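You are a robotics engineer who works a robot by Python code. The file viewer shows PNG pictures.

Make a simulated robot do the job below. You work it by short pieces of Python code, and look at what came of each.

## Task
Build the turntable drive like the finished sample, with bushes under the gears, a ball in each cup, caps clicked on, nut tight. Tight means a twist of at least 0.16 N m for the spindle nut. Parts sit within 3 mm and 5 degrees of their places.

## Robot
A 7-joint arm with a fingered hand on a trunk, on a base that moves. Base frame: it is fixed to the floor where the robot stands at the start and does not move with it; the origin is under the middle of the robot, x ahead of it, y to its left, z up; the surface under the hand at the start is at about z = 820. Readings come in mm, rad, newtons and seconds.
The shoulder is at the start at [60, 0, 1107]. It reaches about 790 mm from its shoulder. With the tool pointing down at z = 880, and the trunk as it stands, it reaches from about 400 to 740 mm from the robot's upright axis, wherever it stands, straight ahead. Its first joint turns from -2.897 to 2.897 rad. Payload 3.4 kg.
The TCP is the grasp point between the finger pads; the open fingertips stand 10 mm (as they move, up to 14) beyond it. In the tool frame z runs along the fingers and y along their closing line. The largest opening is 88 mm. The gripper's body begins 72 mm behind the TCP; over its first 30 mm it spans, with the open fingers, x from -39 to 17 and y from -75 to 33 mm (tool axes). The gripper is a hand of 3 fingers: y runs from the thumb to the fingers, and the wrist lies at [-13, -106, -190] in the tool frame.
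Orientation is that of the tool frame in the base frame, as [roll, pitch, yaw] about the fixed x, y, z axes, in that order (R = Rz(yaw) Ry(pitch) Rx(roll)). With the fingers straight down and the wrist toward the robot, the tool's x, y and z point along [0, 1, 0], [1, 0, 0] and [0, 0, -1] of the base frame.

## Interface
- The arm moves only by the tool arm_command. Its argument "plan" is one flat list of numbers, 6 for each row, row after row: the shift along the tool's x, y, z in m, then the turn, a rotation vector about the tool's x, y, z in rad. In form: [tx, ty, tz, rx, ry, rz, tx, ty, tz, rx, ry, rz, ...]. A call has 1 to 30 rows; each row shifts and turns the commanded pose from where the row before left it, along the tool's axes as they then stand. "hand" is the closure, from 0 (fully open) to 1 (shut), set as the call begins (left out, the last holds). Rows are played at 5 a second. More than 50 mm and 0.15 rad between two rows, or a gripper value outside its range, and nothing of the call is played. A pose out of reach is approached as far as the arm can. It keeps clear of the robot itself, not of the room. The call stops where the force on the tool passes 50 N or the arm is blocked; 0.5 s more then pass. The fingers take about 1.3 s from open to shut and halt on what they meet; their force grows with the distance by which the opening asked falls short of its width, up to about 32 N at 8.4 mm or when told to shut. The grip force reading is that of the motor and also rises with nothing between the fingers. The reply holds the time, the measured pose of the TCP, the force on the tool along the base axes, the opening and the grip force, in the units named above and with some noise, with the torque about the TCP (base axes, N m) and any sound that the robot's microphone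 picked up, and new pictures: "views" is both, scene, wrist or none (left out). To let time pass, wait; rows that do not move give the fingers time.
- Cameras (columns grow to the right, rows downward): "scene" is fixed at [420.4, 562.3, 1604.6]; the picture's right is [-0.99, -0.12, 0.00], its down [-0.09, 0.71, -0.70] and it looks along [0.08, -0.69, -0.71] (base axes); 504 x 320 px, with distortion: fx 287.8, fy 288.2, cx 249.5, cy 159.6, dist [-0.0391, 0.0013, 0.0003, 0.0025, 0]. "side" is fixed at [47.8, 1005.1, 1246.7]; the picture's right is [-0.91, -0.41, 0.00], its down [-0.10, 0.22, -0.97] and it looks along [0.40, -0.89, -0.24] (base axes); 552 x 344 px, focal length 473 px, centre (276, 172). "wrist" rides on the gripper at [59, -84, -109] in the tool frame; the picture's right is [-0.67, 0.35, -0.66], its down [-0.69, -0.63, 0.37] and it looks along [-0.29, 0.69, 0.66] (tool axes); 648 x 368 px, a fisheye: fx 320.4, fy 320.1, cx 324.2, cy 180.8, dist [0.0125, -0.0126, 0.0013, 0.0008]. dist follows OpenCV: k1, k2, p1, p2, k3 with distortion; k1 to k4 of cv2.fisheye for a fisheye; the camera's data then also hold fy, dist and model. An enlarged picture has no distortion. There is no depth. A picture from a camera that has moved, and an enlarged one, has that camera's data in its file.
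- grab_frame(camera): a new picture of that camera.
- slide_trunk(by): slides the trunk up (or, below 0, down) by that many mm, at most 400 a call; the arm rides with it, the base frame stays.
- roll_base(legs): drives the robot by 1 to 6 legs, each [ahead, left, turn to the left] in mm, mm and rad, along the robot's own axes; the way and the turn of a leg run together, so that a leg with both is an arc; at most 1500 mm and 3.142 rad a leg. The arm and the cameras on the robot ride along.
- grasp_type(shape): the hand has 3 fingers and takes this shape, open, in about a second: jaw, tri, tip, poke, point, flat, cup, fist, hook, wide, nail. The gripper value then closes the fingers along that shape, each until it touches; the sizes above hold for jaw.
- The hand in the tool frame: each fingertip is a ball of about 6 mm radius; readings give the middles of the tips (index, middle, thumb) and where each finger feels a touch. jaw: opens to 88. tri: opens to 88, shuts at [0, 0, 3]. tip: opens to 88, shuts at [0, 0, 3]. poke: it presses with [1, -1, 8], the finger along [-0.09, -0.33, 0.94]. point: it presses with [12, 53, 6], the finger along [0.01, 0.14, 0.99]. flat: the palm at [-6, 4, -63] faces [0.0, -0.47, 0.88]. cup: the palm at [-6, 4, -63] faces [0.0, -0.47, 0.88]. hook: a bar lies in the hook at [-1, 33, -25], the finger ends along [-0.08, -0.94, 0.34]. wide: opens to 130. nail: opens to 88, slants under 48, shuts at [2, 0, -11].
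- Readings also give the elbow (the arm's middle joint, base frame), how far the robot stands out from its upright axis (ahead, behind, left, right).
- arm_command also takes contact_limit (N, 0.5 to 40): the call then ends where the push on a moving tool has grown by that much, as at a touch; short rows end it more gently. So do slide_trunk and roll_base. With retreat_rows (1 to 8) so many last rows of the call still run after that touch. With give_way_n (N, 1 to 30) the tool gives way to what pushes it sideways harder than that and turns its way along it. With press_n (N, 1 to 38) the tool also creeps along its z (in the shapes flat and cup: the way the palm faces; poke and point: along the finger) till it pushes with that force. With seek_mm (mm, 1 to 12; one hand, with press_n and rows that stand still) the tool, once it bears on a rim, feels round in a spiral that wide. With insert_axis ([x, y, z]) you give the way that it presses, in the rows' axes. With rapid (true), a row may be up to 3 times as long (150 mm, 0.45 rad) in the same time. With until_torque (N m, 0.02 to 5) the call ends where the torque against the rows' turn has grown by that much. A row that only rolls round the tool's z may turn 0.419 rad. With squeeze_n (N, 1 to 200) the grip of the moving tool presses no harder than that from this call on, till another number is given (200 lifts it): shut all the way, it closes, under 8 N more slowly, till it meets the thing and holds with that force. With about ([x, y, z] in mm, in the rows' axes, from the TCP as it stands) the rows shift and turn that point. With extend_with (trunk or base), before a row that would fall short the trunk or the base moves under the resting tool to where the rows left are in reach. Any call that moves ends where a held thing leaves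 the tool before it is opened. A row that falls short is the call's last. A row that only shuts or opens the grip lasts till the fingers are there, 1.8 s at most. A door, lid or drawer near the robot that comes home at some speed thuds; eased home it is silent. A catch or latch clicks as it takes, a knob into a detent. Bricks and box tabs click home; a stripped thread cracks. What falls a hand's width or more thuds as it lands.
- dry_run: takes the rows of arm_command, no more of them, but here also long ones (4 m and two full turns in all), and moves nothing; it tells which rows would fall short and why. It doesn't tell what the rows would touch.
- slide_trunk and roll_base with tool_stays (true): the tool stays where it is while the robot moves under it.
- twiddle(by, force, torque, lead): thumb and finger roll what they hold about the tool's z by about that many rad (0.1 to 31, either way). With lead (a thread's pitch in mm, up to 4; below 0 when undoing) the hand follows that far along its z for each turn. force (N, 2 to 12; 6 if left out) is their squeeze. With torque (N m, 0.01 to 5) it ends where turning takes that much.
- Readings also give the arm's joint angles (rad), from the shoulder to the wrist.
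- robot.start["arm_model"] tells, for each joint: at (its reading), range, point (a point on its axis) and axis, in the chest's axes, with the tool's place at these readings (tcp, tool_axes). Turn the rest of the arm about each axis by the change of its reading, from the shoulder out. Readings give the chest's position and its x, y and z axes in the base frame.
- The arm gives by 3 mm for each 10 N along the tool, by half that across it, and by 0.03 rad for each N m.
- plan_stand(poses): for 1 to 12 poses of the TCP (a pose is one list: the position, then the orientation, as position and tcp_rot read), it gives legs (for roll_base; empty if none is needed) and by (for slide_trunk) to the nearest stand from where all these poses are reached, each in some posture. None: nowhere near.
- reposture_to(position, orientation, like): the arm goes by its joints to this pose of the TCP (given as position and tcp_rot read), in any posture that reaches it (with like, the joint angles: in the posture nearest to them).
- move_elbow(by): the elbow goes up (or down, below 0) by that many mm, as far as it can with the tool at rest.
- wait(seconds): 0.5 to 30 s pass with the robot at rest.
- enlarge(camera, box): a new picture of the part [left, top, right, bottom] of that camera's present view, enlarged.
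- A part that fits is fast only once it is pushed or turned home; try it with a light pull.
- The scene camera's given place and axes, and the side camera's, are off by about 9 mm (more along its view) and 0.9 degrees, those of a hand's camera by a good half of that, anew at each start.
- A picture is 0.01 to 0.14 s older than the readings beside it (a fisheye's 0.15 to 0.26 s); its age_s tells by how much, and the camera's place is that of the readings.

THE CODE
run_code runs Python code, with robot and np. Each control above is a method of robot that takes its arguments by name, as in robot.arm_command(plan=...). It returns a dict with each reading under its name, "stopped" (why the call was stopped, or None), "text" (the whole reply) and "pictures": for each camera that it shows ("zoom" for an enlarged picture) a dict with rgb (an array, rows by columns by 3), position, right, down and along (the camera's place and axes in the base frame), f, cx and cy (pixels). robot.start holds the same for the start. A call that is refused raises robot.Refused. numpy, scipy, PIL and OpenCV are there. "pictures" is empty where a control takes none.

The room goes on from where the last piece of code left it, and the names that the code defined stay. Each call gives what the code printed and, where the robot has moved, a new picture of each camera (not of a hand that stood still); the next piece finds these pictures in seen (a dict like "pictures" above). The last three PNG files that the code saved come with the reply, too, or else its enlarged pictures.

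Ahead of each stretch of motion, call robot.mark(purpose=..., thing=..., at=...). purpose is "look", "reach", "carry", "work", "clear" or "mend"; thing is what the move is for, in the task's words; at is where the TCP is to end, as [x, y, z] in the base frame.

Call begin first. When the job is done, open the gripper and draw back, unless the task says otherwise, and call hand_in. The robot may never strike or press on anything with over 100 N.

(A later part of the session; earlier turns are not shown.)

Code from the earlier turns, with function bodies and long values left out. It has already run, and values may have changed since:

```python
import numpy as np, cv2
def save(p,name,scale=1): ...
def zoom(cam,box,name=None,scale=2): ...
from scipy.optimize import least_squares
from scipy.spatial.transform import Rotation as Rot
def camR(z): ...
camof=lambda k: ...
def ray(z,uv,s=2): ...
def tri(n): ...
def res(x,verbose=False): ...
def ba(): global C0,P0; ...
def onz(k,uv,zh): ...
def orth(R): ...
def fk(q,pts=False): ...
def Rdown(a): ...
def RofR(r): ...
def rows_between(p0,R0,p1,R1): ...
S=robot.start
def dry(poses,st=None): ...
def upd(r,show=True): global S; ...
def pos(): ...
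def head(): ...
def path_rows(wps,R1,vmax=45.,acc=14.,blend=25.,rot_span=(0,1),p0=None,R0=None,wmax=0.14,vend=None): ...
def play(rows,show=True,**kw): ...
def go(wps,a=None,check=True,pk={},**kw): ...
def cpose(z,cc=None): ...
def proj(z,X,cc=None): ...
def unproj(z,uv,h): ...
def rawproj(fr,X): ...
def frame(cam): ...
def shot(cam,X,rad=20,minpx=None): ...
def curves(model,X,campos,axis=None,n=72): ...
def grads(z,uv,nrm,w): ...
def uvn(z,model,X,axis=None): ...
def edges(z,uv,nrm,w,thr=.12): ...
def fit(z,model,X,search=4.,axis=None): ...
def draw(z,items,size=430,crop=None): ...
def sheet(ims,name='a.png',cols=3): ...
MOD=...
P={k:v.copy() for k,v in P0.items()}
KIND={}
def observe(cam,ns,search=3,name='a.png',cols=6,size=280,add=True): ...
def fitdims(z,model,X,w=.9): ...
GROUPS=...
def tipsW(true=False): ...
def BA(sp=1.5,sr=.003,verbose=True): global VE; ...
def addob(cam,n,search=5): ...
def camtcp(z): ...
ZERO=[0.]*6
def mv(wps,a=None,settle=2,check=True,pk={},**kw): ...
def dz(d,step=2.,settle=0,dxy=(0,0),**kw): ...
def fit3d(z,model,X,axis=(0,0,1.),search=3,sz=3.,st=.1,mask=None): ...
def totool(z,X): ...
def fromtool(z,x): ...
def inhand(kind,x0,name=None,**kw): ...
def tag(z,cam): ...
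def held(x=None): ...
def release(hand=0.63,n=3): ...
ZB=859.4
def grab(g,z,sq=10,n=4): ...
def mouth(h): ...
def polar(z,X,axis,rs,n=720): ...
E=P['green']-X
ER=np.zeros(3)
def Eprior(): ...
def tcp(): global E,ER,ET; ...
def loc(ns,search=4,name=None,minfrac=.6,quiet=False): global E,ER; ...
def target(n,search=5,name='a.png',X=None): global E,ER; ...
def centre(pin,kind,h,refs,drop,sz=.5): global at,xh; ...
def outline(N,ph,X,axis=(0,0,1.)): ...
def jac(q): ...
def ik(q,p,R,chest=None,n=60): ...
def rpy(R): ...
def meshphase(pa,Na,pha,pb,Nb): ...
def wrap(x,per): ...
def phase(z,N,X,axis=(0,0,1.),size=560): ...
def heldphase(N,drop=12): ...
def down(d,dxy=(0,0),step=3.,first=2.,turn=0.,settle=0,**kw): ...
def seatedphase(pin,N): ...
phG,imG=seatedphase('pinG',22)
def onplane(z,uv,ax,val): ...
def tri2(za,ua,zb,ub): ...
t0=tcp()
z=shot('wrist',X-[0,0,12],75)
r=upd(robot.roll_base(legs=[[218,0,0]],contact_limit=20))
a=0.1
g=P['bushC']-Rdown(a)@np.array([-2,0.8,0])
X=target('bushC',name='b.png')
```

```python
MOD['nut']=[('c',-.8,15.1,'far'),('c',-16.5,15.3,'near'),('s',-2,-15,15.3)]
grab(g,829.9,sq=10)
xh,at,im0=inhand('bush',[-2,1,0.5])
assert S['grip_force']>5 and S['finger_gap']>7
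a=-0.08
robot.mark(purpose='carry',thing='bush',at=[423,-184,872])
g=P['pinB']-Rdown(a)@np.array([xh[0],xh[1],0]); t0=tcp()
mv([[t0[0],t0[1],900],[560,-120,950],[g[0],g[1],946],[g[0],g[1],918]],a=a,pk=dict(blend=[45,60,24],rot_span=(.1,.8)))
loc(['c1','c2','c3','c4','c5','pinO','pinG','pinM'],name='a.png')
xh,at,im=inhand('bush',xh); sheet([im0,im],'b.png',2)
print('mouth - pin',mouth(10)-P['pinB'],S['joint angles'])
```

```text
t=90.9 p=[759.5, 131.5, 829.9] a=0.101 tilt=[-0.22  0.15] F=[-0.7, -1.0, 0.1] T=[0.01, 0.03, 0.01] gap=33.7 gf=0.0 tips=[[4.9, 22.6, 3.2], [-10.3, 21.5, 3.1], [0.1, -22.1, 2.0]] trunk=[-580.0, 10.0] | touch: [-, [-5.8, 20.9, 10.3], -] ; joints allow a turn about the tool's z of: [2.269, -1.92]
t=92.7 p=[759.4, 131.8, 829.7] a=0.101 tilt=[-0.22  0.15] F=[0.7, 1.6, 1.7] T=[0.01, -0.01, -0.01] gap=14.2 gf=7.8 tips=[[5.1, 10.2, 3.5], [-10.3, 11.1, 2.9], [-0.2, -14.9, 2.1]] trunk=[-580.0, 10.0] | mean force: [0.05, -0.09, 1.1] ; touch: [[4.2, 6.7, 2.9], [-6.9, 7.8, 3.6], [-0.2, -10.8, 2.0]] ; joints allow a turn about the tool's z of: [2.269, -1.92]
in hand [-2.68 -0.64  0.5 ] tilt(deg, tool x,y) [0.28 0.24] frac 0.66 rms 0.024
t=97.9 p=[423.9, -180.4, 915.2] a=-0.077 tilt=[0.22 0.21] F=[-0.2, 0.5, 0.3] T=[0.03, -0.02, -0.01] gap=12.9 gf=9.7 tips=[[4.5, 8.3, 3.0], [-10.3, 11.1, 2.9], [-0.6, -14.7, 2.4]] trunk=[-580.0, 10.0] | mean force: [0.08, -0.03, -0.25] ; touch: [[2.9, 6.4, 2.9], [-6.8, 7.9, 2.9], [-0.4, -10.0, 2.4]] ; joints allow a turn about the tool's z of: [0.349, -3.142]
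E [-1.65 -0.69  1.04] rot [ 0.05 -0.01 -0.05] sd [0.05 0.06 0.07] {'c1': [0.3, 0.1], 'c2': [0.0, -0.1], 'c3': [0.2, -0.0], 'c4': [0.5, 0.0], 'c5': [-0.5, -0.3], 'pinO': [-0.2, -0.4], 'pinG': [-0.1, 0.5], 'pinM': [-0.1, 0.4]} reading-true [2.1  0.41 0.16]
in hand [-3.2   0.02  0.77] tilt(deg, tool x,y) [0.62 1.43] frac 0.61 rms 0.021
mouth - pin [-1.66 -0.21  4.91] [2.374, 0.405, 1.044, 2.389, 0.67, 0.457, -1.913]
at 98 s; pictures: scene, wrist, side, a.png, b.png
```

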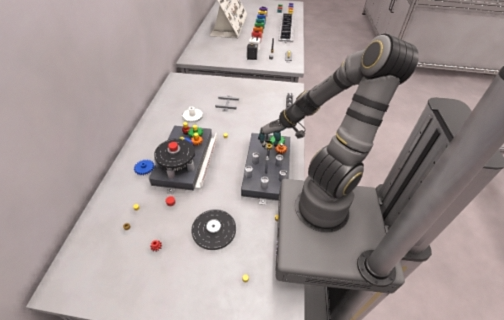

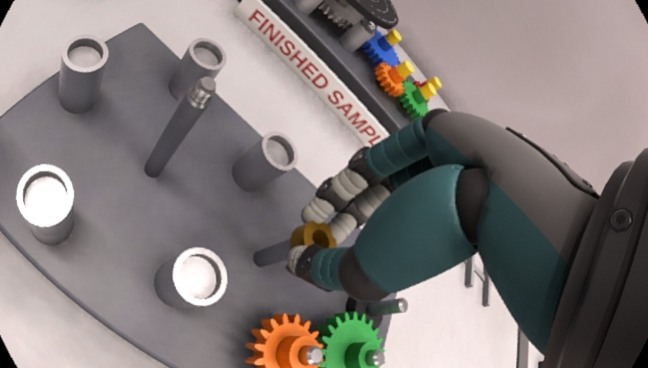

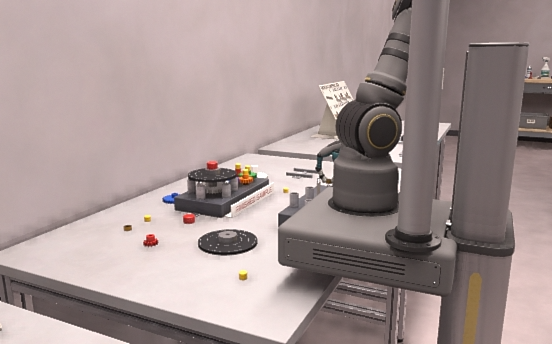

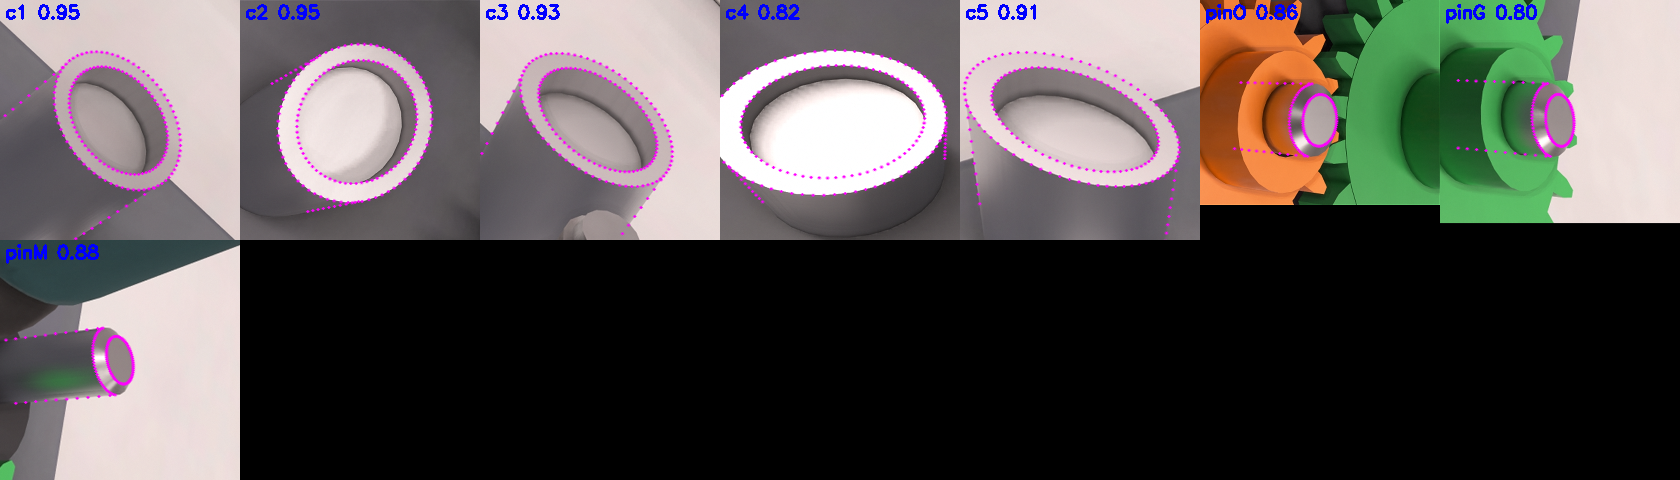

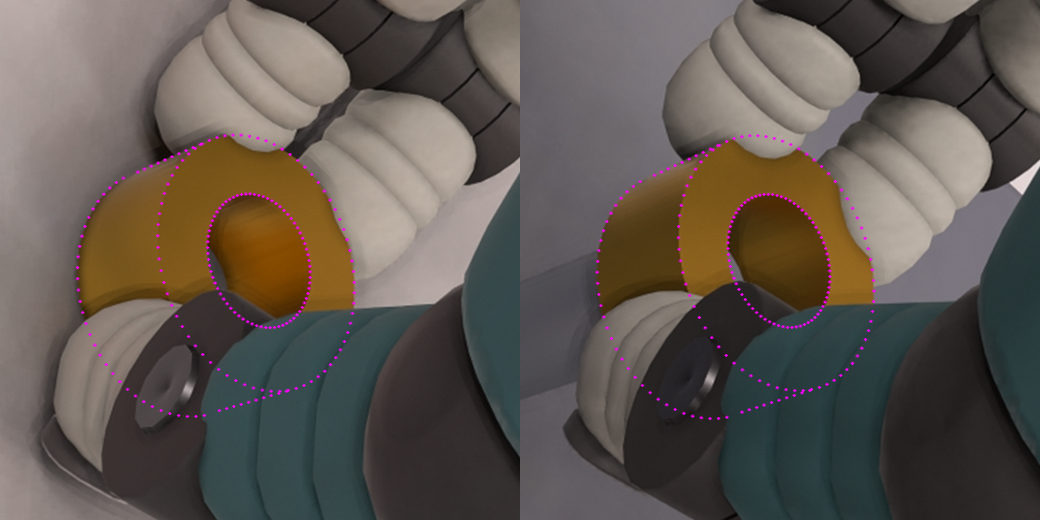

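```python
def w2c(X): 
    tc=camtcp(frame('wrist')); tcp(); return tc+Rot.from_rotvec(-ER).apply(np.array(X,float)-tc-E)
def c2w(X):
    tc=camtcp(frame('wrist')); tcp(); return tc+E+Rot.from_rotvec(ER).apply(np.array(X,float)-tc)
cs=np.array([P[n][:2] for n in GROUPS[0]]); s=least_squares(lambda x:np.hypot(*(cs-x[:2]).T)-x[2],[424,-103,62]); print(s.x,s.fun)
P['spin']=np.array([s.x[0],s.x[1],937.4])
msp=[('c',0,2.9,'all'),('c',-1.1,4,'near'),('c',-9,5,'near'),('s',-11,-70,5),('c',-78,5,'near')]
z=shot('wrist',w2c(P['spin']-[0,0,35]),45); ims=[draw(z,[(msp,w2c(P['spin']))],size=700,crop=(w2c(P['spin']-[0,0,35]),42))]
z=shot('wrist',w2c(P['spin']-[0,0,5]),12); ims+=[draw(z,[(msp,w2c(P['spin']))],size=700,crop=(w2c(P['spin']-[0,0,5]),12))]; sheet(ims,'b.png',2)
d=P['pinB']-mouth(10)
down(held()[2]-(ZB+13),d[:2],first=1.5,contact_limit=5)
loc(['c1','c2','c3','pinO','pinG']); xh,at,im=inhand('bush',xh,'a.png'); print(held(),held()-P['pinB'])
```

```text
[ 424.54 -103.88   62.  ] [-0.01  0.02  0.01 -0.02  0.01]
t=101.3 p=[424.4, -181.3, 873.9] a=-0.077 tilt=[0.22 0.21] F=[0.7, 0.1, -0.2] T=[-0.03, 0.01, 0.0] gap=13.0 gf=10.1 tips=[[4.5, 8.3, 3.0], [-10.0, 9.2, 3.2], [-0.7, -14.3, 1.5]] trunk=[-580.0, 10.0] | touch: [[3.0, 6.7, 3.0], [-6.7, 7.5, 3.1], [-1.3, -10.9, 2.2]] ; joints allow a turn about the tool's z of: [0.349, -3.142]
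E [-1.05 -1.16  1.55] rot [-0.01  0.02 -0.03] sd [0.07 0.07 0.07] {'c1': [-0.1, -0.0], 'c2': [0.1, -0.4], 'c3': [-0.1, 0.1], 'pinO': [0.2, -0.1], 'pinG': [-0.1, 0.5]} reading-true [ 0.08 -0.7  -0.66]
in hand [-3.6   0.07  1.15] tilt(deg, tool x,y) [-0.01  0.76] frac 0.43 rms 0.026
[ 424.12 -184.19  873.39] [  1.11  -0.35 -25.96]
at 101 s; pictures: scene, wrist, side, b.png, a.png
```

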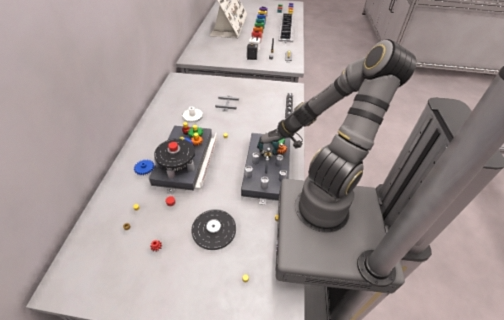

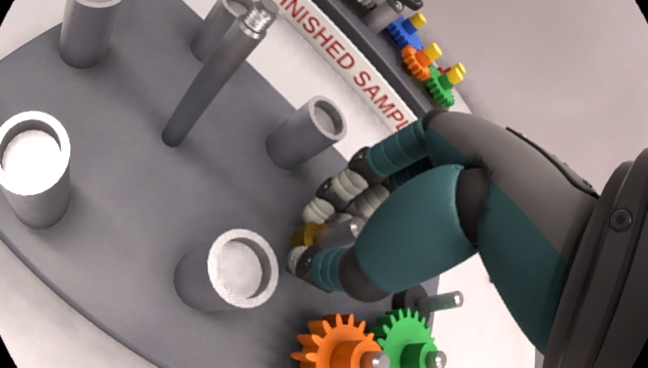

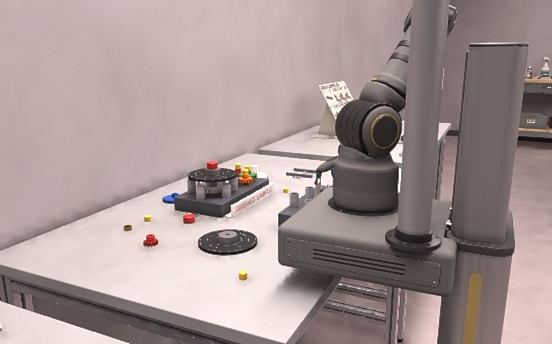

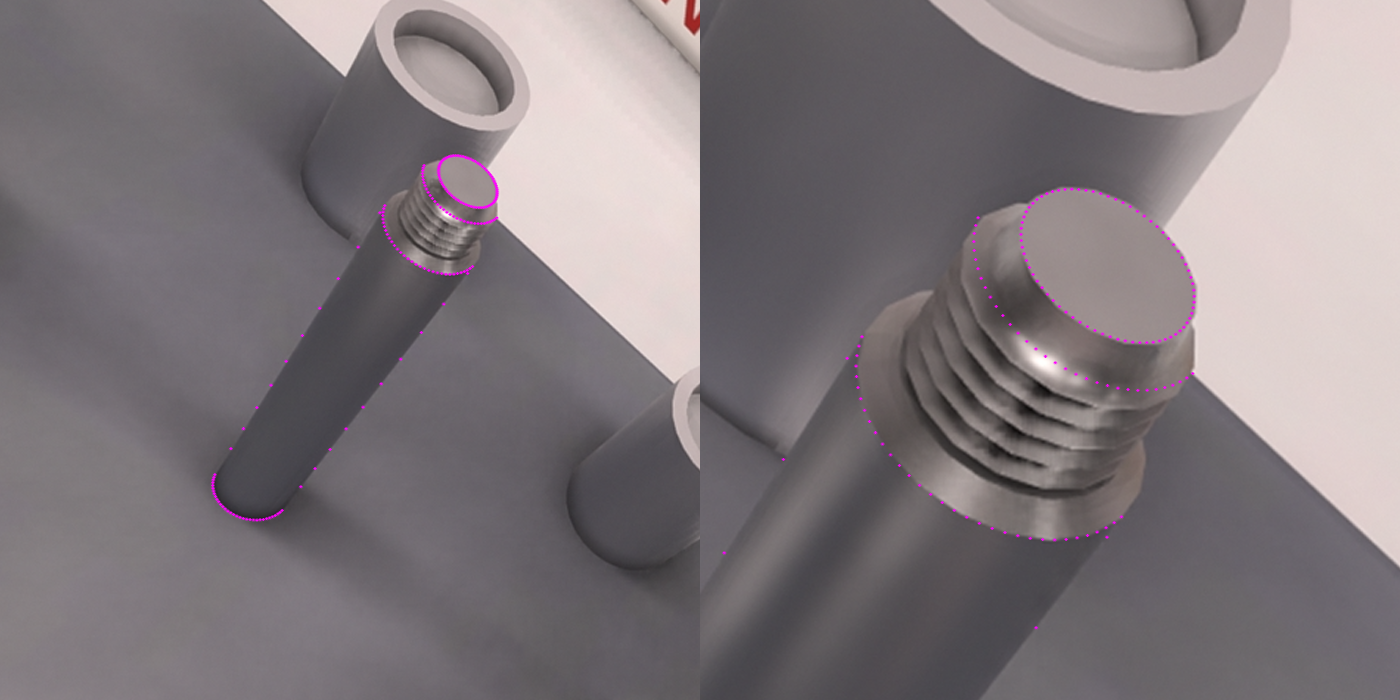

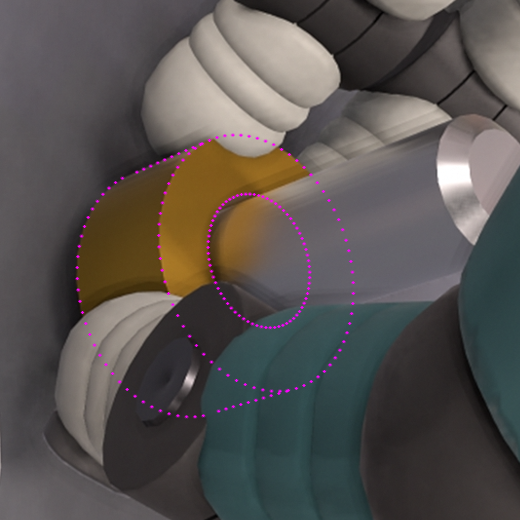

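```python
MOD['spin']=[('c',0,2.9,'all'),('c',-9,5,'near'),('s',-11,-30,5)]; KIND['spin']='spin'
robot.mark(purpose='clear',thing='bush',at=[423,-184,930])
release(0.66)
a=0.1; g=P['bushD']-Rdown(a)@np.array([-2.5,0.5,0]); t0=tcp()
robot.mark(purpose='reach',thing='bush',at=[839,143,830])
mv([[t0[0],t0[1],950],[560,-130,955],[g[0],g[1],915],[g[0],g[1],853]],a=a,pk=dict(blend=[28,60,45],rot_span=(.3,.9)))
X=target('bushD',name='b.png'); print(tcp()-g,S['joint angles'])
z=shot('scene',P['pinB']-[0,0,25],40); sheet([draw(z,[(MOD['bush'],P['pinB']-[0,0,30])],size=480,crop=(P['pinB']-[0,0,25],35))],'c.png',1)
```

```text
t=102.8 p=[425.6, -180.0, 873.7] a=-0.077 tilt=[0.22 0.21] F=[0.2, 0.0, 0.6] T=[-0.02, 0.02, 0.03] gap=31.0 gf=0.1 tips=[[6.1, 20.5, 2.9], [-9.6, 20.3, 2.8], [-0.1, -22.1, 2.1]] trunk=[-580.0, 10.0] | mean force: [-0.14, -0.16, -0.18] ; joints allow a turn about the tool's z of: [0.349, -3.142]
t=107.6 p=[839.2, 142.1, 853.3] a=0.092 tilt=[0.19 0.13] F=[-0.2, -0.5, -0.1] T=[0.01, 0.01, 0.01] gap=31.0 gf=0.0 tips=[[6.1, 20.5, 2.9], [-9.6, 20.3, 2.8], [-0.1, -22.1, 2.1]] trunk=[-580.0, 10.0] | mean force: [0.05, -0.01, 0.07] ; joints allow a turn about the tool's z of: [1.396, -1.222]
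bushD E [ 0.1   1.3  -0.55] frac 0.78 rms 0.034 reading-true [-0.55 -1.74  1.07]
[ 1.46 -1.58 22.75] [-0.143, 0.93, -0.099, 1.414, 0.442, 0.164, -0.393]
at 108 s; pictures: scene, wrist, side, b.png, c.png
```

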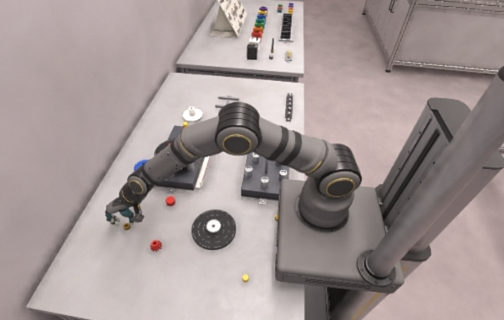

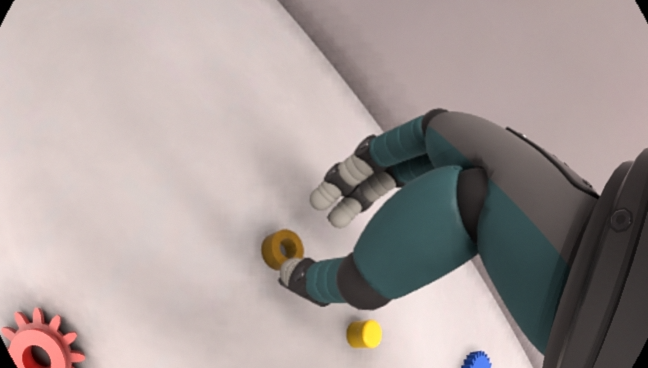

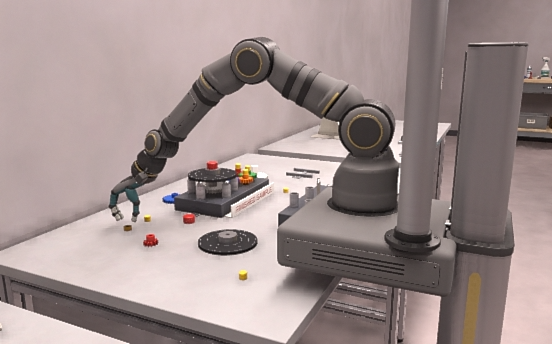

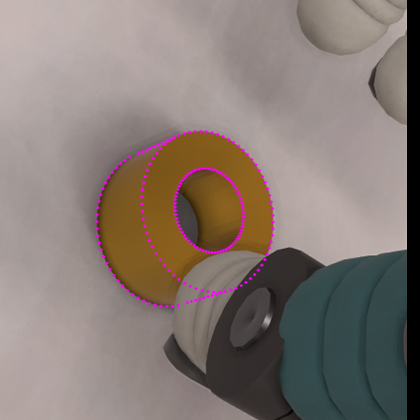

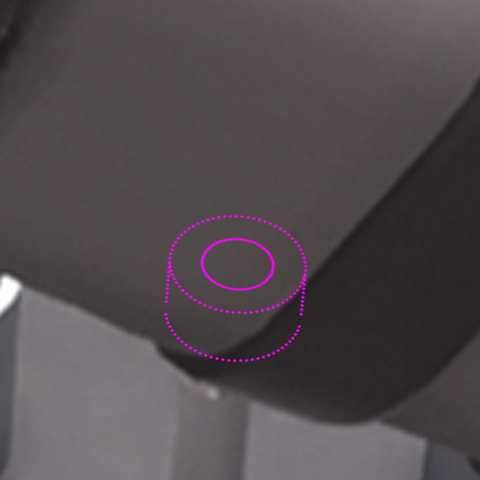

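```python
def mv(wps,a=None,settle=2,check=True,pk={},ahead=0,**kw):
    R1=Rdown(head() if a is None else a) if np.ndim(a)<2 else a
    rows=path_rows(wps,R1,p0=tcp(),**pk)
    if check:
        rr=rows[:29]+([[0,0,ahead/1000,0,0,0]] if ahead else [])
        t=robot.dry_run(plan=[float(v) for row in rr for v in row])['text']
        if not t.startswith('every row'): raise RuntimeError(t)
    return play(rows+[ZERO]*settle,**kw)
grab(g,830.0,sq=10)
xh,at,im0=inhand('bush',[-2,1,0.5])
assert S['grip_force']>5 and S['finger_gap']>7
a=0.55
robot.mark(purpose='carry',thing='bush',at=[424,-104,879])
g=P['spin']-Rdown(a)@np.array([xh[0],xh[1],0]); t0=tcp()
mv([[t0[0],t0[1],900],[590,-60,985],[g[0],g[1],982],[g[0],g[1],957]],a=a,pk=dict(blend=[45,60,22],rot_span=(.1,.8)),ahead=80)
loc(['c1','c2','c3','c4','c5','pinO','pinB','spin'],name='a.png')
xh,at,im=inhand('bush',xh); sheet([im0,im],'b.png',2)
print('mouth - pin',mouth(10)-P['spin'],S['joint angles'])
```

```text
t=108.8 p=[838.7, 144.2, 830.6] a=0.092 tilt=[0.14 0.13] F=[0.0, -0.7, 0.1] T=[-0.01, -0.01, -0.01] gap=31.0 gf=0.0 tips=[[6.1, 20.5, 2.9], [-9.6, 20.3, 2.8], [-0.1, -22.1, 2.1]] trunk=[-580.0, 10.0] | joints allow a turn about the tool's z of: [1.396, -1.222]
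t=110.7 p=[838.4, 144.2, 830.4] a=0.092 tilt=[0.14 0.13] F=[0.4, 0.2, 0.3] T=[0.03, 0.02, 0.01] gap=14.0 gf=6.9 tips=[[5.1, 11.6, 2.2], [-10.0, 10.7, 3.1], [1.4, -14.3, 1.8]] trunk=[-580.0, 10.0] | mean force: [-0.1, -0.1, 0.08] ; touch: [[3.2, 9.0, 2.7], [-6.5, 8.0, 2.1], [-0.1, -8.8, 2.1]] ; joints allow a turn about the tool's z of: [1.396, -1.222]
in hand [-1.55  1.15  1.15] tilt(deg, tool x,y) [-2.3   0.51] frac 0.59 rms 0.033
t=114.8 p=[421.6, -103.2, 961.0] a=0.550 tilt=[-0.29 -0.25] F=[0.3, -0.6, 0.4] T=[-0.02, -0.04, 0.01] gap=12.0 gf=9.5 tips=[[4.6, 11.0, 2.6], [-10.0, 11.0, 3.9], [0.1, -13.0, 3.6]] trunk=[-580.0, 10.0] | mean force: [0.26, -0.16, -0.35] ; touch: [[2.5, 8.3, 3.5], [-6.8, 7.6, 2.6], [-0.1, -9.0, 3.0]] ; joints allow a turn about the tool's z of: [0.349, -2.793]
E [-0.29 -0.2  -1.03] rot [-0.04  0.    0.03] sd [0.11 0.09 0.16] {'c1': [0.3, 0.3], 'c2': [0.2, -0.1], 'c3': [-0.2, -0.0], 'c4': [0.3, 0.3], 'c5': [-0.5, 0.0], 'spin': [-0.2, -0.4]} reading-true [-0.72  0.81  0.82]
in hand [-1.72  1.03  1.69] tilt(deg, tool x,y) [-2.86 -0.57] frac 0.55 rms 0.029
mouth - pin [-0.67 -0.61 11.1 ] [1.693, 0.028, 0.431, 2.416, 0.733, 1.016, -2.307]
at 115 s; pictures: scene, wrist, side, a.png, b.png
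```

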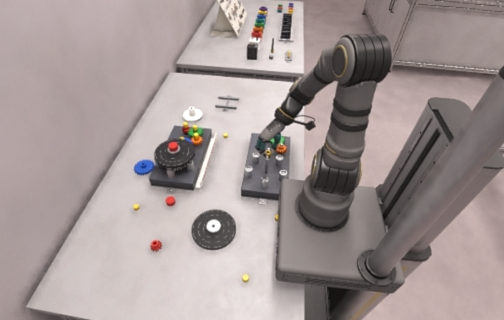

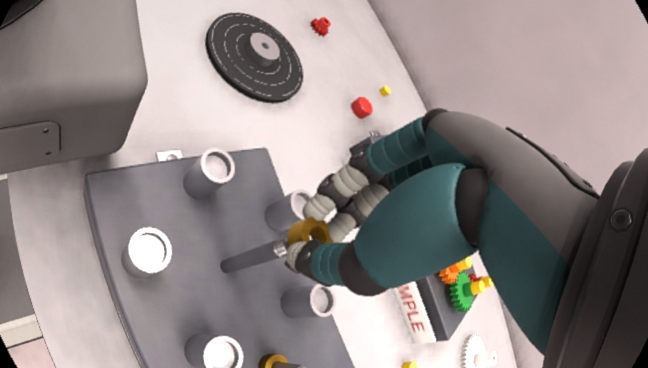

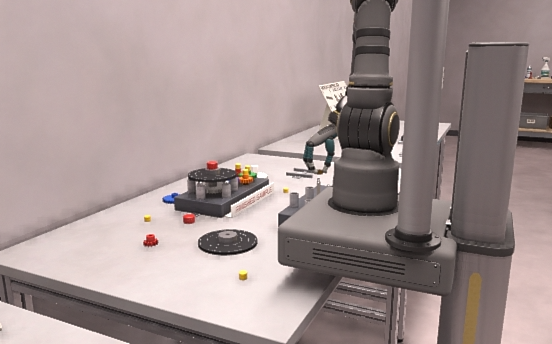

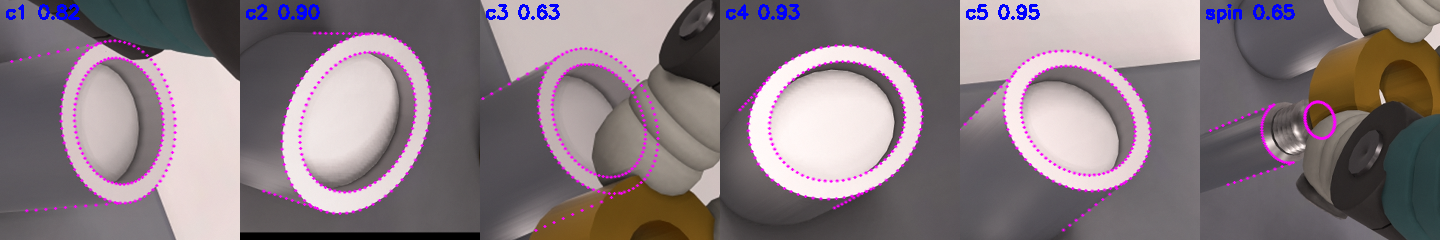

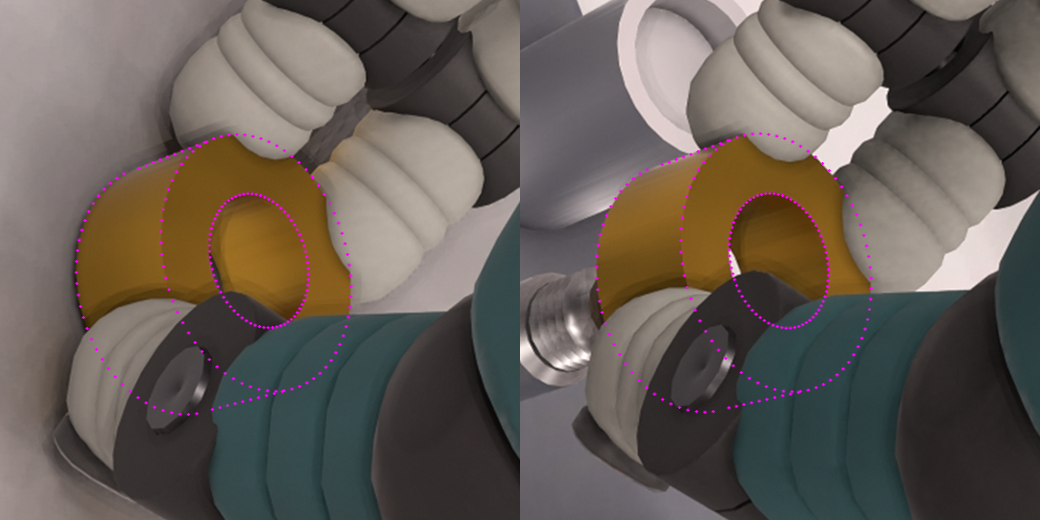

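```python
d=P['spin']-mouth(5)
down(tcp()[2]-880,d[:2],first=3,step=4.5,contact_limit=5)
loc(['c1','c2','c3','c4','c5']); xh,at,im=inhand('bush',xh,'a.png'); print(tcp(),held()-P['spin'],S['joint angles'])
```

```text
t=119.1 p=[423.9, -104.0, 879.3] a=0.550 tilt=[-0.35 -0.15] F=[-1.6, 1.9, 0.5] T=[-0.01, 0.0, -0.04] gap=11.6 gf=9.9 tips=[[6.0, 12.5, 2.7], [-8.3, 10.8, 2.5], [0.3, -12.4, 1.5]] trunk=[-580.0, 10.0] | touch: [[3.8, 8.4, 2.8], [-7.3, 7.8, 2.2], [-0.3, -8.4, 2.8]] ; joints allow a turn about the tool's z of: [0.349, -2.967]
E [ 0.52 -1.52  2.46] rot [ 0.01 -0.    0.02] sd [0.22 0.13 0.31] {'c4': [0.1, 0.3], 'c5': [-0.0, -0.4]} reading-true [ 0.66 -0.66 -2.4 ]
in hand [-2.32  2.26  2.87] tilt(deg, tool x,y) [-3.84 -1.24] frac 0.46 rms 0.038
[ 423.24 -103.34  881.7 ] [  1.82  -0.28 -58.59] [1.663, 0.349, 0.405, 2.419, 0.766, 0.731, -2.48]
at 119 s; pictures: scene, wrist, side, a.png
```

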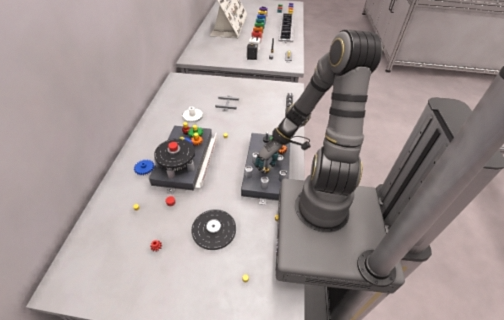

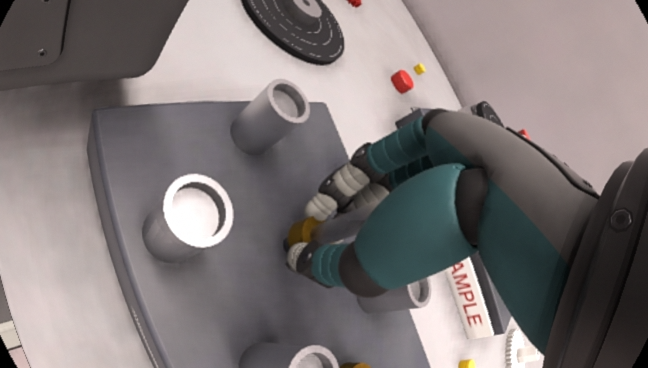

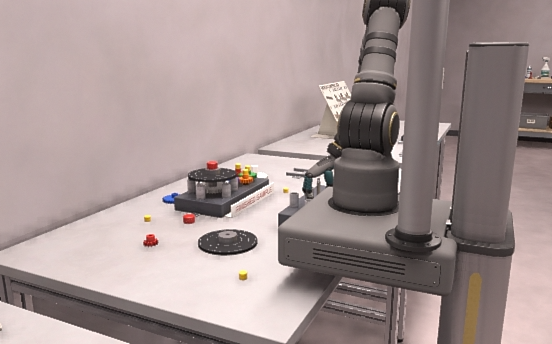

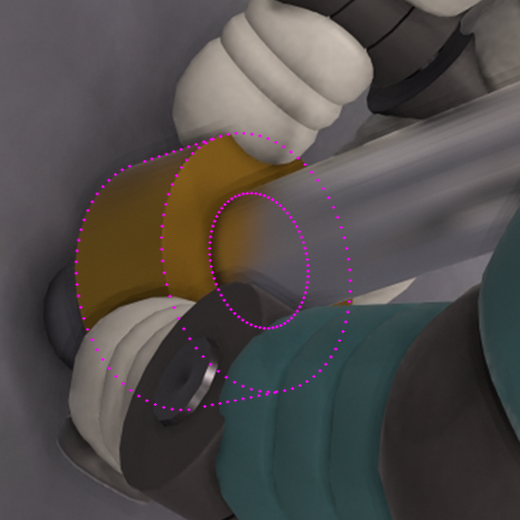

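```python
robot.mark(purpose='clear',thing='bush',at=[424,-104,960])
release(0.64)
z=shot('wrist',w2c(P['spin']-[0,0,68]),28); im0=draw(z,[(MOD['bush'],w2c(P['spin']-[0,0,68]))],size=500)
Xr=P['red']-[0,0,12]; phR,im1=phase(shot('scene',Xr,30),12,Xr,size=500)
want=meshphase(P['pinG'],22,phG,P['pinM'],12); turn=wrap(want-phR,np.pi/6); a=.65-turn; a-=np.round((a-.25)/(np.pi/6))*np.pi/6; print(a)
g=P['red']-Rdown(a)@np.array([-2.5,0.8,0]); t0=tcp()
robot.mark(purpose='reach',thing='red gear',at=[727,194,840])
mv([[t0[0],t0[1],985],[560,-40,985],[g[0],g[1],925],[g[0],g[1],863]],a=a,pk=dict(blend=[28,60,45],rot_span=(.3,.9)))
X=target('red',name=None); print(tcp()-g,S['joint angles'])
phR,im2=phase(shot('wrist',X-[0,0,12],30),12,X-[0,0,12],size=500); sheet([im0,im1,im2],'a.png')
```

```text
t=120.8 p=[424.1, -104.5, 879.2] a=0.550 tilt=[-0.29 -0.25] F=[0.6, 0.3, -0.3] T=[-0.02, -0.02, 0.05] gap=31.2 gf=0.1 tips=[[5.1, 21.8, 2.8], [-8.8, 21.8, 4.7], [0.1, -22.4, 2.1]] trunk=[-580.0, 10.0] | mean force: [-0.19, 0.59, -0.1] ; joints allow a turn about the tool's z of: [0.349, -2.967]
phase 14.96 deg of 30.00, score 1.301 next 0.774
0.03340158457467701
t=125.1 p=[725.5, 196.6, 862.5] a=0.034 tilt=[ 0.05 -0.34] F=[0.5, -0.3, -0.2] T=[0.0, -0.01, -0.02] gap=31.3 gf=0.0 tips=[[5.1, 21.8, 2.8], [-8.8, 21.8, 4.7], [-0.9, -23.4, 3.8]] trunk=[-580.0, 10.0] | mean force: [-0.33, 0.03, -0.3] ; joints allow a turn about the tool's z of: [2.443, -2.618]
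red E [ 0.13 -0.02  0.62] frac 0.85 rms 0.015 reading-true [-0.32 -0.67 -0.56]
[-0.46  1.19 21.49] [-0.469, 0.639, -0.237, 1.962, 0.487, -0.077, -0.209]
phase 15.33 deg of 30.00, score 0.364 next 0.201
at 125 s; pictures: scene, wrist, side, a.png
```

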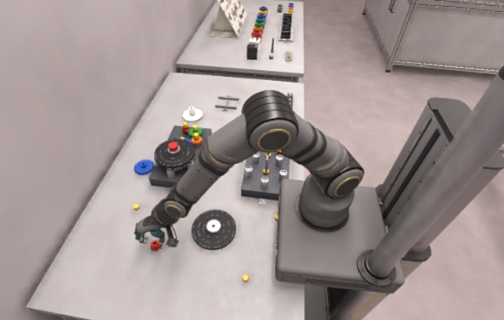

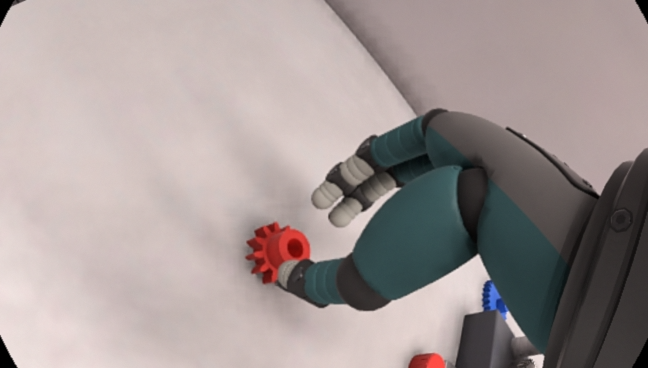

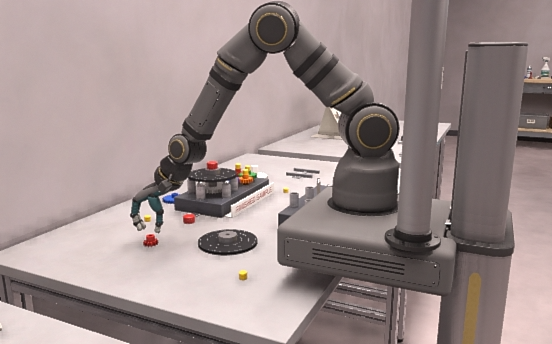

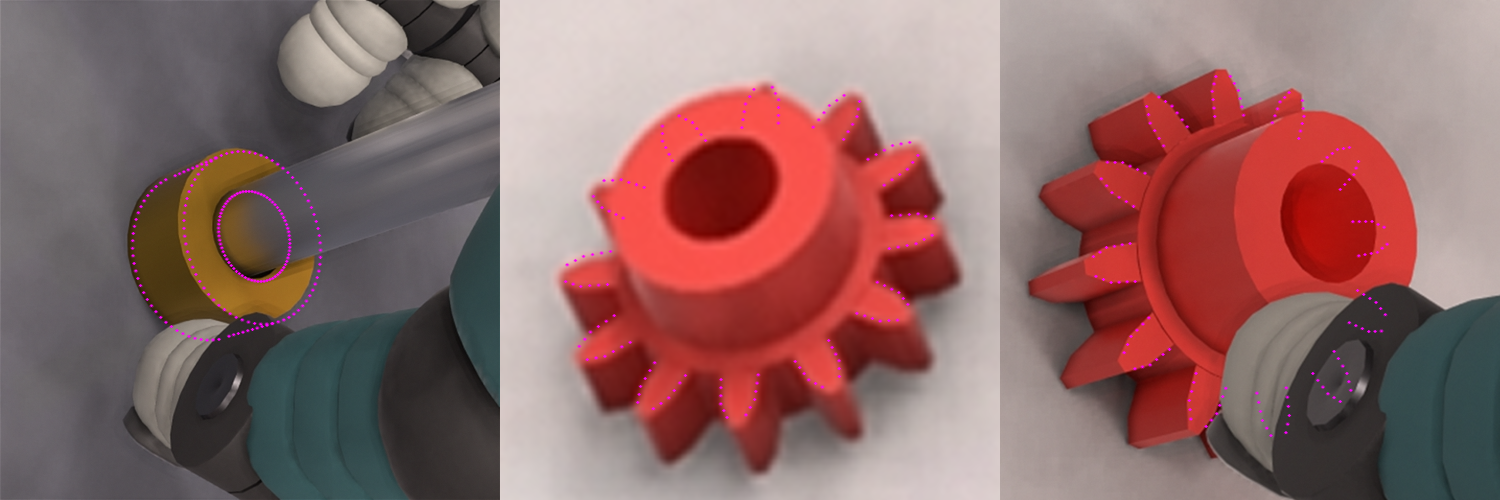

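```python
grab(g,840.4,sq=12)
xh,at,im0=inhand('hub',[-2.5,1,-1.2],sz=.5)
assert S['grip_force']>5 and S['finger_gap']>7
ph,im1=heldphase(12)
a=head()+wrap(want-ph,np.pi/6); a+=np.round((.72-a)/(np.pi/6))*np.pi/6; print(a)
robot.mark(purpose='carry',thing='red gear',at=[434,-271,890])
g=P['pinM']-Rdown(a)@np.array([xh[0],xh[1],0]); t0=tcp()
mv([[t0[0],t0[1],915],[565,-130,960],[g[0]+5,g[1],955],[g[0],g[1],930]],a=a,pk=dict(blend=[45,60,22],rot_span=(.1,.85)),ahead=42)
loc(['pinB','pinO','pinG','c1','c2','c3'],name='a.png')
xh,at,im=inhand('hub',xh,sz=.5); ph,im1=heldphase(12); phG,imG=seatedphase('pinG',22); sheet([im1,imG],'b.png',2)
want=meshphase(P['pinG'],22,phG,P['pinM'],12); err=wrap(ph+ER[2]-want,np.pi/6)
print('mouth - pin',mouth(22)-P['pinM'],'phase error',np.degrees(err),S['joint angles'])
```

```text
t=126.4 p=[726.2, 195.7, 840.6] a=0.035 tilt=[0.03 0.06] F=[0.3, -0.5, -0.8] T=[-0.01, 0.03, 0.02] gap=31.3 gf=0.1 tips=[[5.1, 21.8, 2.8], [-8.8, 21.8, 4.7], [-0.9, -23.4, 3.8]] trunk=[-580.0, 10.0] | joints allow a turn about the tool's z of: [2.443, -2.618]
t=127.9 p=[726.3, 195.4, 840.4] a=0.035 tilt=[0.03 0.06] F=[0.0, 0.5, 0.8] T=[0.03, -0.03, 0.0] gap=11.6 gf=8.7 tips=[[5.1, 12.3, 2.9], [-9.5, 12.1, 4.4], [0.3, -12.9, 1.6]] trunk=[-580.0, 10.0] | mean force: [0.05, -0.09, 0.11] ; touch: [[2.9, 9.4, 3.4], [-6.7, 7.6, 4.4], [0.0, -9.1, 2.5]] ; joints allow a turn about the tool's z of: [2.443, -2.618]
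in hand [-1.43  0.81 -1.16] tilt(deg, tool x,y) [-0.3   0.73] frac 0.76 rms 0.014
phase 11.49 deg of 30.00, score 0.302 next 0.147
0.7122800029305151
t=132.7 p=[431.6, -271.2, 927.7] a=0.712 tilt=[-0.25  0.24] F=[-0.3, 0.1, 0.7] T=[0.0, -0.01, 0.0] gap=9.8 gf=12.1 tips=[[4.7, 11.1, 2.5], [-10.9, 10.6, 2.6], [0.4, -12.5, 2.7]] trunk=[-580.0, 10.0] | mean force: [-0.01, -0.19, -0.19] ; touch: [[2.4, 8.1, 2.1], [-8.5, 8.0, 3.9], [-1.4, -9.7, 3.4]] ; joints allow a turn about the tool's z of: [1.745, -1.92]
E [-0.42 -2.12  0.11] rot [ 0.01 -0.01 -0.03] sd [0.11 0.11 0.22] {'pinB': [-0.6, -0.1], 'pinO': [0.2, 0.3], 'pinG': [-0.2, -0.2], 'c1': [0.5, -0.1], 'c2': [-0.2, -0.0], 'c3': [0.3, 0.2]} reading-true [-0.43  0.31  0.61]
in hand [-2.16  1.13 -0.38] tilt(deg, tool x,y) [-1.62 -0.12] frac 0.65 rms 0.014
phase 21.20 deg of 30.00, score 0.323 next 0.164
phase 5.14 deg of 16.36, score 0.629 next 0.306
mouth - pin [ 0.26 -0.68  6.08] phase error 0.9044602783660418 [2.117, 1.058, 1.131, 1.607, -0.328, 1.189, -1.726]
at 133 s; pictures: scene, wrist, side, a.png, b.png
```

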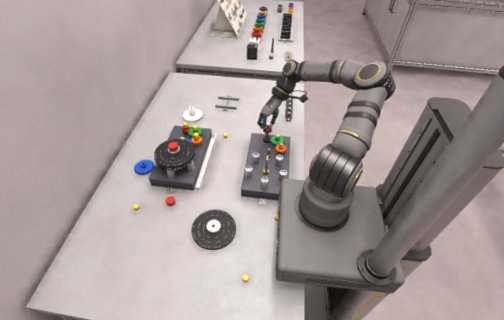

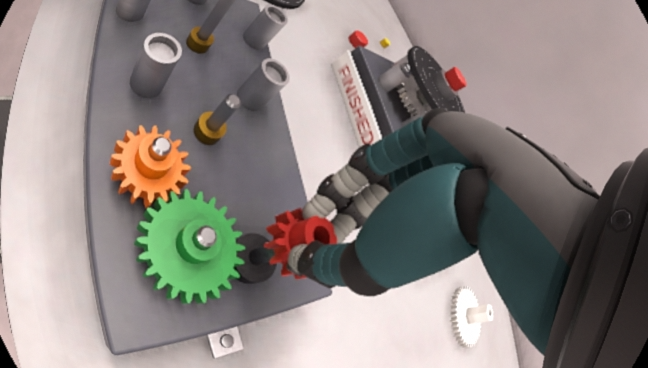

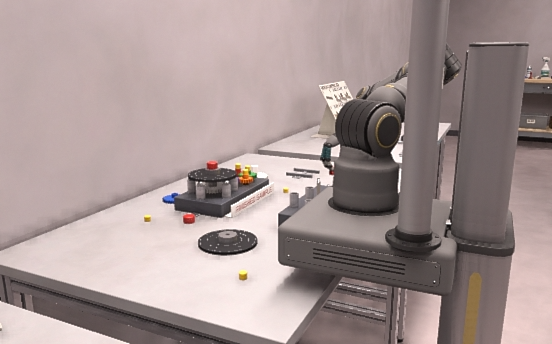

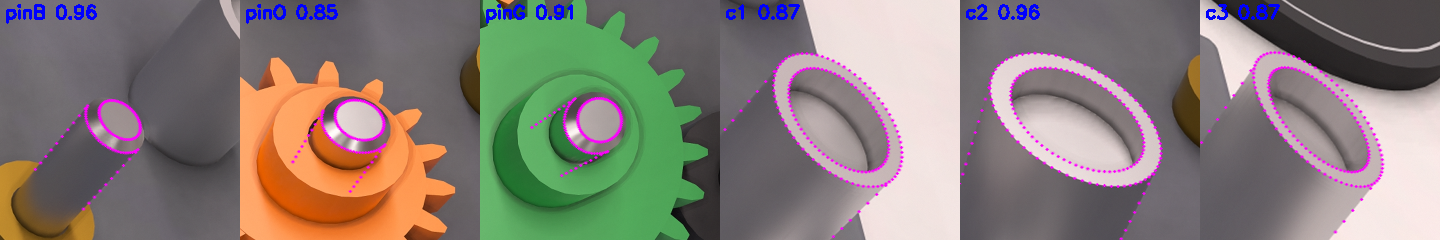

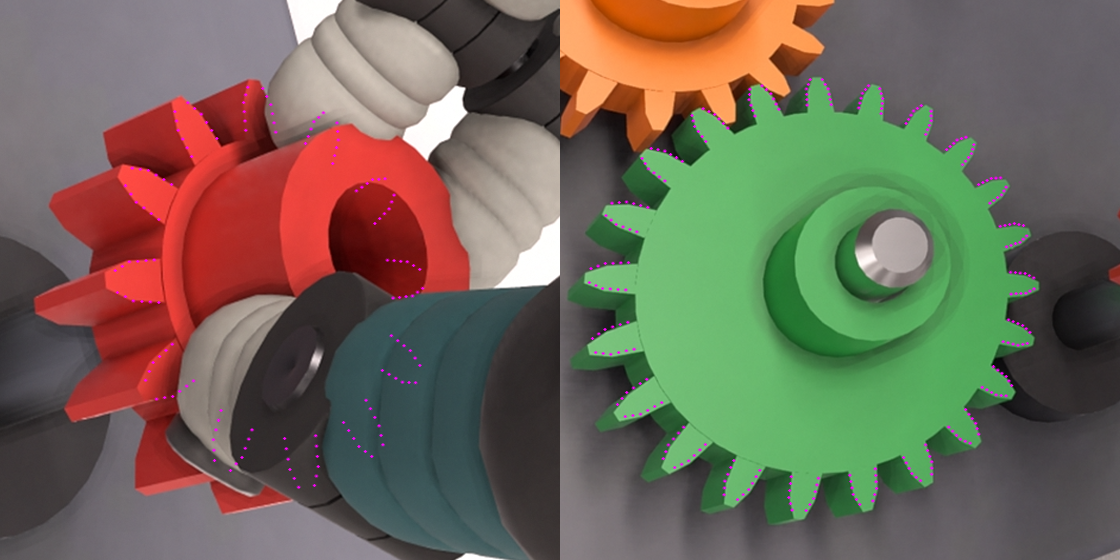

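```python
def seatgear(pin,N,npin,Nn,refs,h=22,kind='hub',drop=12):
    global xh,at
    d=P[pin]-mouth(h-4)
    down(held()[2]-(ZB+22.5+h),d[:2],first=3,turn=-err,contact_limit=5,settle=2)
    loc(refs); xh,at,im=inhand(kind,xh,sz=.5); ph,im1=heldphase(N,drop); pn,im2=seatedphase(npin,Nn)
    e2=wrap(ph+ER[2]-meshphase(P[npin],Nn,pn,P[pin],N),2*np.pi/N); print(held()-P[pin],'phase error',np.degrees(e2),'= mm',e2*1.25*N)
    if S['stopped'] or abs(e2*1.25*N)>1.6: sheet([im1,im2],'a.png',2); return False
    F=np.array(S['wrist_force'][:2])
    down(held()[2]-(ZB+9.6+h),np.clip(F*.12,-.4,.4),first=1,step=1.6,turn=-e2,contact_limit=4)
    loc(refs); xh,at,im=inhand(kind,xh,sz=.5); ph,im1=heldphase(N,drop); pn,im2=seatedphase(npin,Nn); sheet([im1,im2],'a.png',2)
    print('top at',held(),'seat',ZB+10+h); return True
seatgear('pinM',12,'pinG',22,['pinB','pinO','pinG','c1','c2'])
```

```text
t=134.8 p=[432.8, -270.2, 905.2] a=0.695 tilt=[0.05 0.26] F=[-0.1, 0.9, -0.7] T=[0.03, 0.02, -0.02] gap=11.3 gf=12.1 tips=[[4.7, 11.1, 2.5], [-10.9, 10.6, 2.6], [-1.0, -12.6, 2.0]] trunk=[-580.0, 10.0] | mean force: [0.96, -0.09, 0.12] ; touch: [[2.8, 8.2, 3.4], [-8.3, 8.1, 3.9], [-1.3, -8.7, 2.4]] ; joints allow a turn about the tool's z of: [1.745, -1.92]
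E [-0.54 -0.15  0.17] rot [ 0.02 -0.01 -0.02] sd [0.12 0.12 0.2 ] {'pinB': [-0.3, 0.3], 'pinO': [0.1, 0.1], 'pinG': [-0.3, -0.1], 'c1': [0.6, -0.0], 'c2': [-0.0, -0.1]} reading-true [0.88 0.4  0.22]
in hand [-2.2   1.13 -0.78] tilt(deg, tool x,y) [-0.76  0.16] frac 0.66 rms 0.014
phase 20.65 deg of 30.00, score 0.290 next 0.150
phase 5.15 deg of 16.36, score 0.661 next 0.327
[ 0.59 -0.43  6.35] phase error 0.3871097219381959 = mm 0.10134508821451865
t=137.2 p=[432.2, -270.2, 890.4] a=0.685 tilt=[0.01 0.31] F=[0.3, -0.7, 0.6] T=[0.0, -0.02, 0.0] gap=11.2 gf=12.2 tips=[[4.7, 11.1, 2.5], [-10.9, 10.6, 2.6], [-0.4, -13.6, 2.8]] trunk=[-580.0, 10.0] | touch: [[3.1, 7.3, 2.8], [-6.8, 7.6, 3.6], [0.2, -9.3, 2.8]] ; joints allow a turn about the tool's z of: [6.283, -1.92]
E [-1.3  -0.61  1.02] rot [ 0.03 -0.02 -0.03] sd [0.13 0.13 0.2 ] {'pinB': [0.0, 0.5], 'pinO': [-0.1, 0.0], 'pinG': [-0.4, -0.1], 'c1': [0.8, -0.3], 'c2': [-0.1, -0.1]} reading-true [ 0.17 -0.11 -1.93]
in hand [-1.8   0.74 -0.91] tilt(deg, tool x,y) [-0.53  0.04] frac 0.51 rms 0.017
phase 18.54 deg of 30.00, score 0.343 next 0.177
phase 5.49 deg of 16.36, score 0.752 next 0.335
top at [ 433.75 -271.01  893.24] seat 891.4
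at 137 s; pictures: scene, wrist, side, a.png
```

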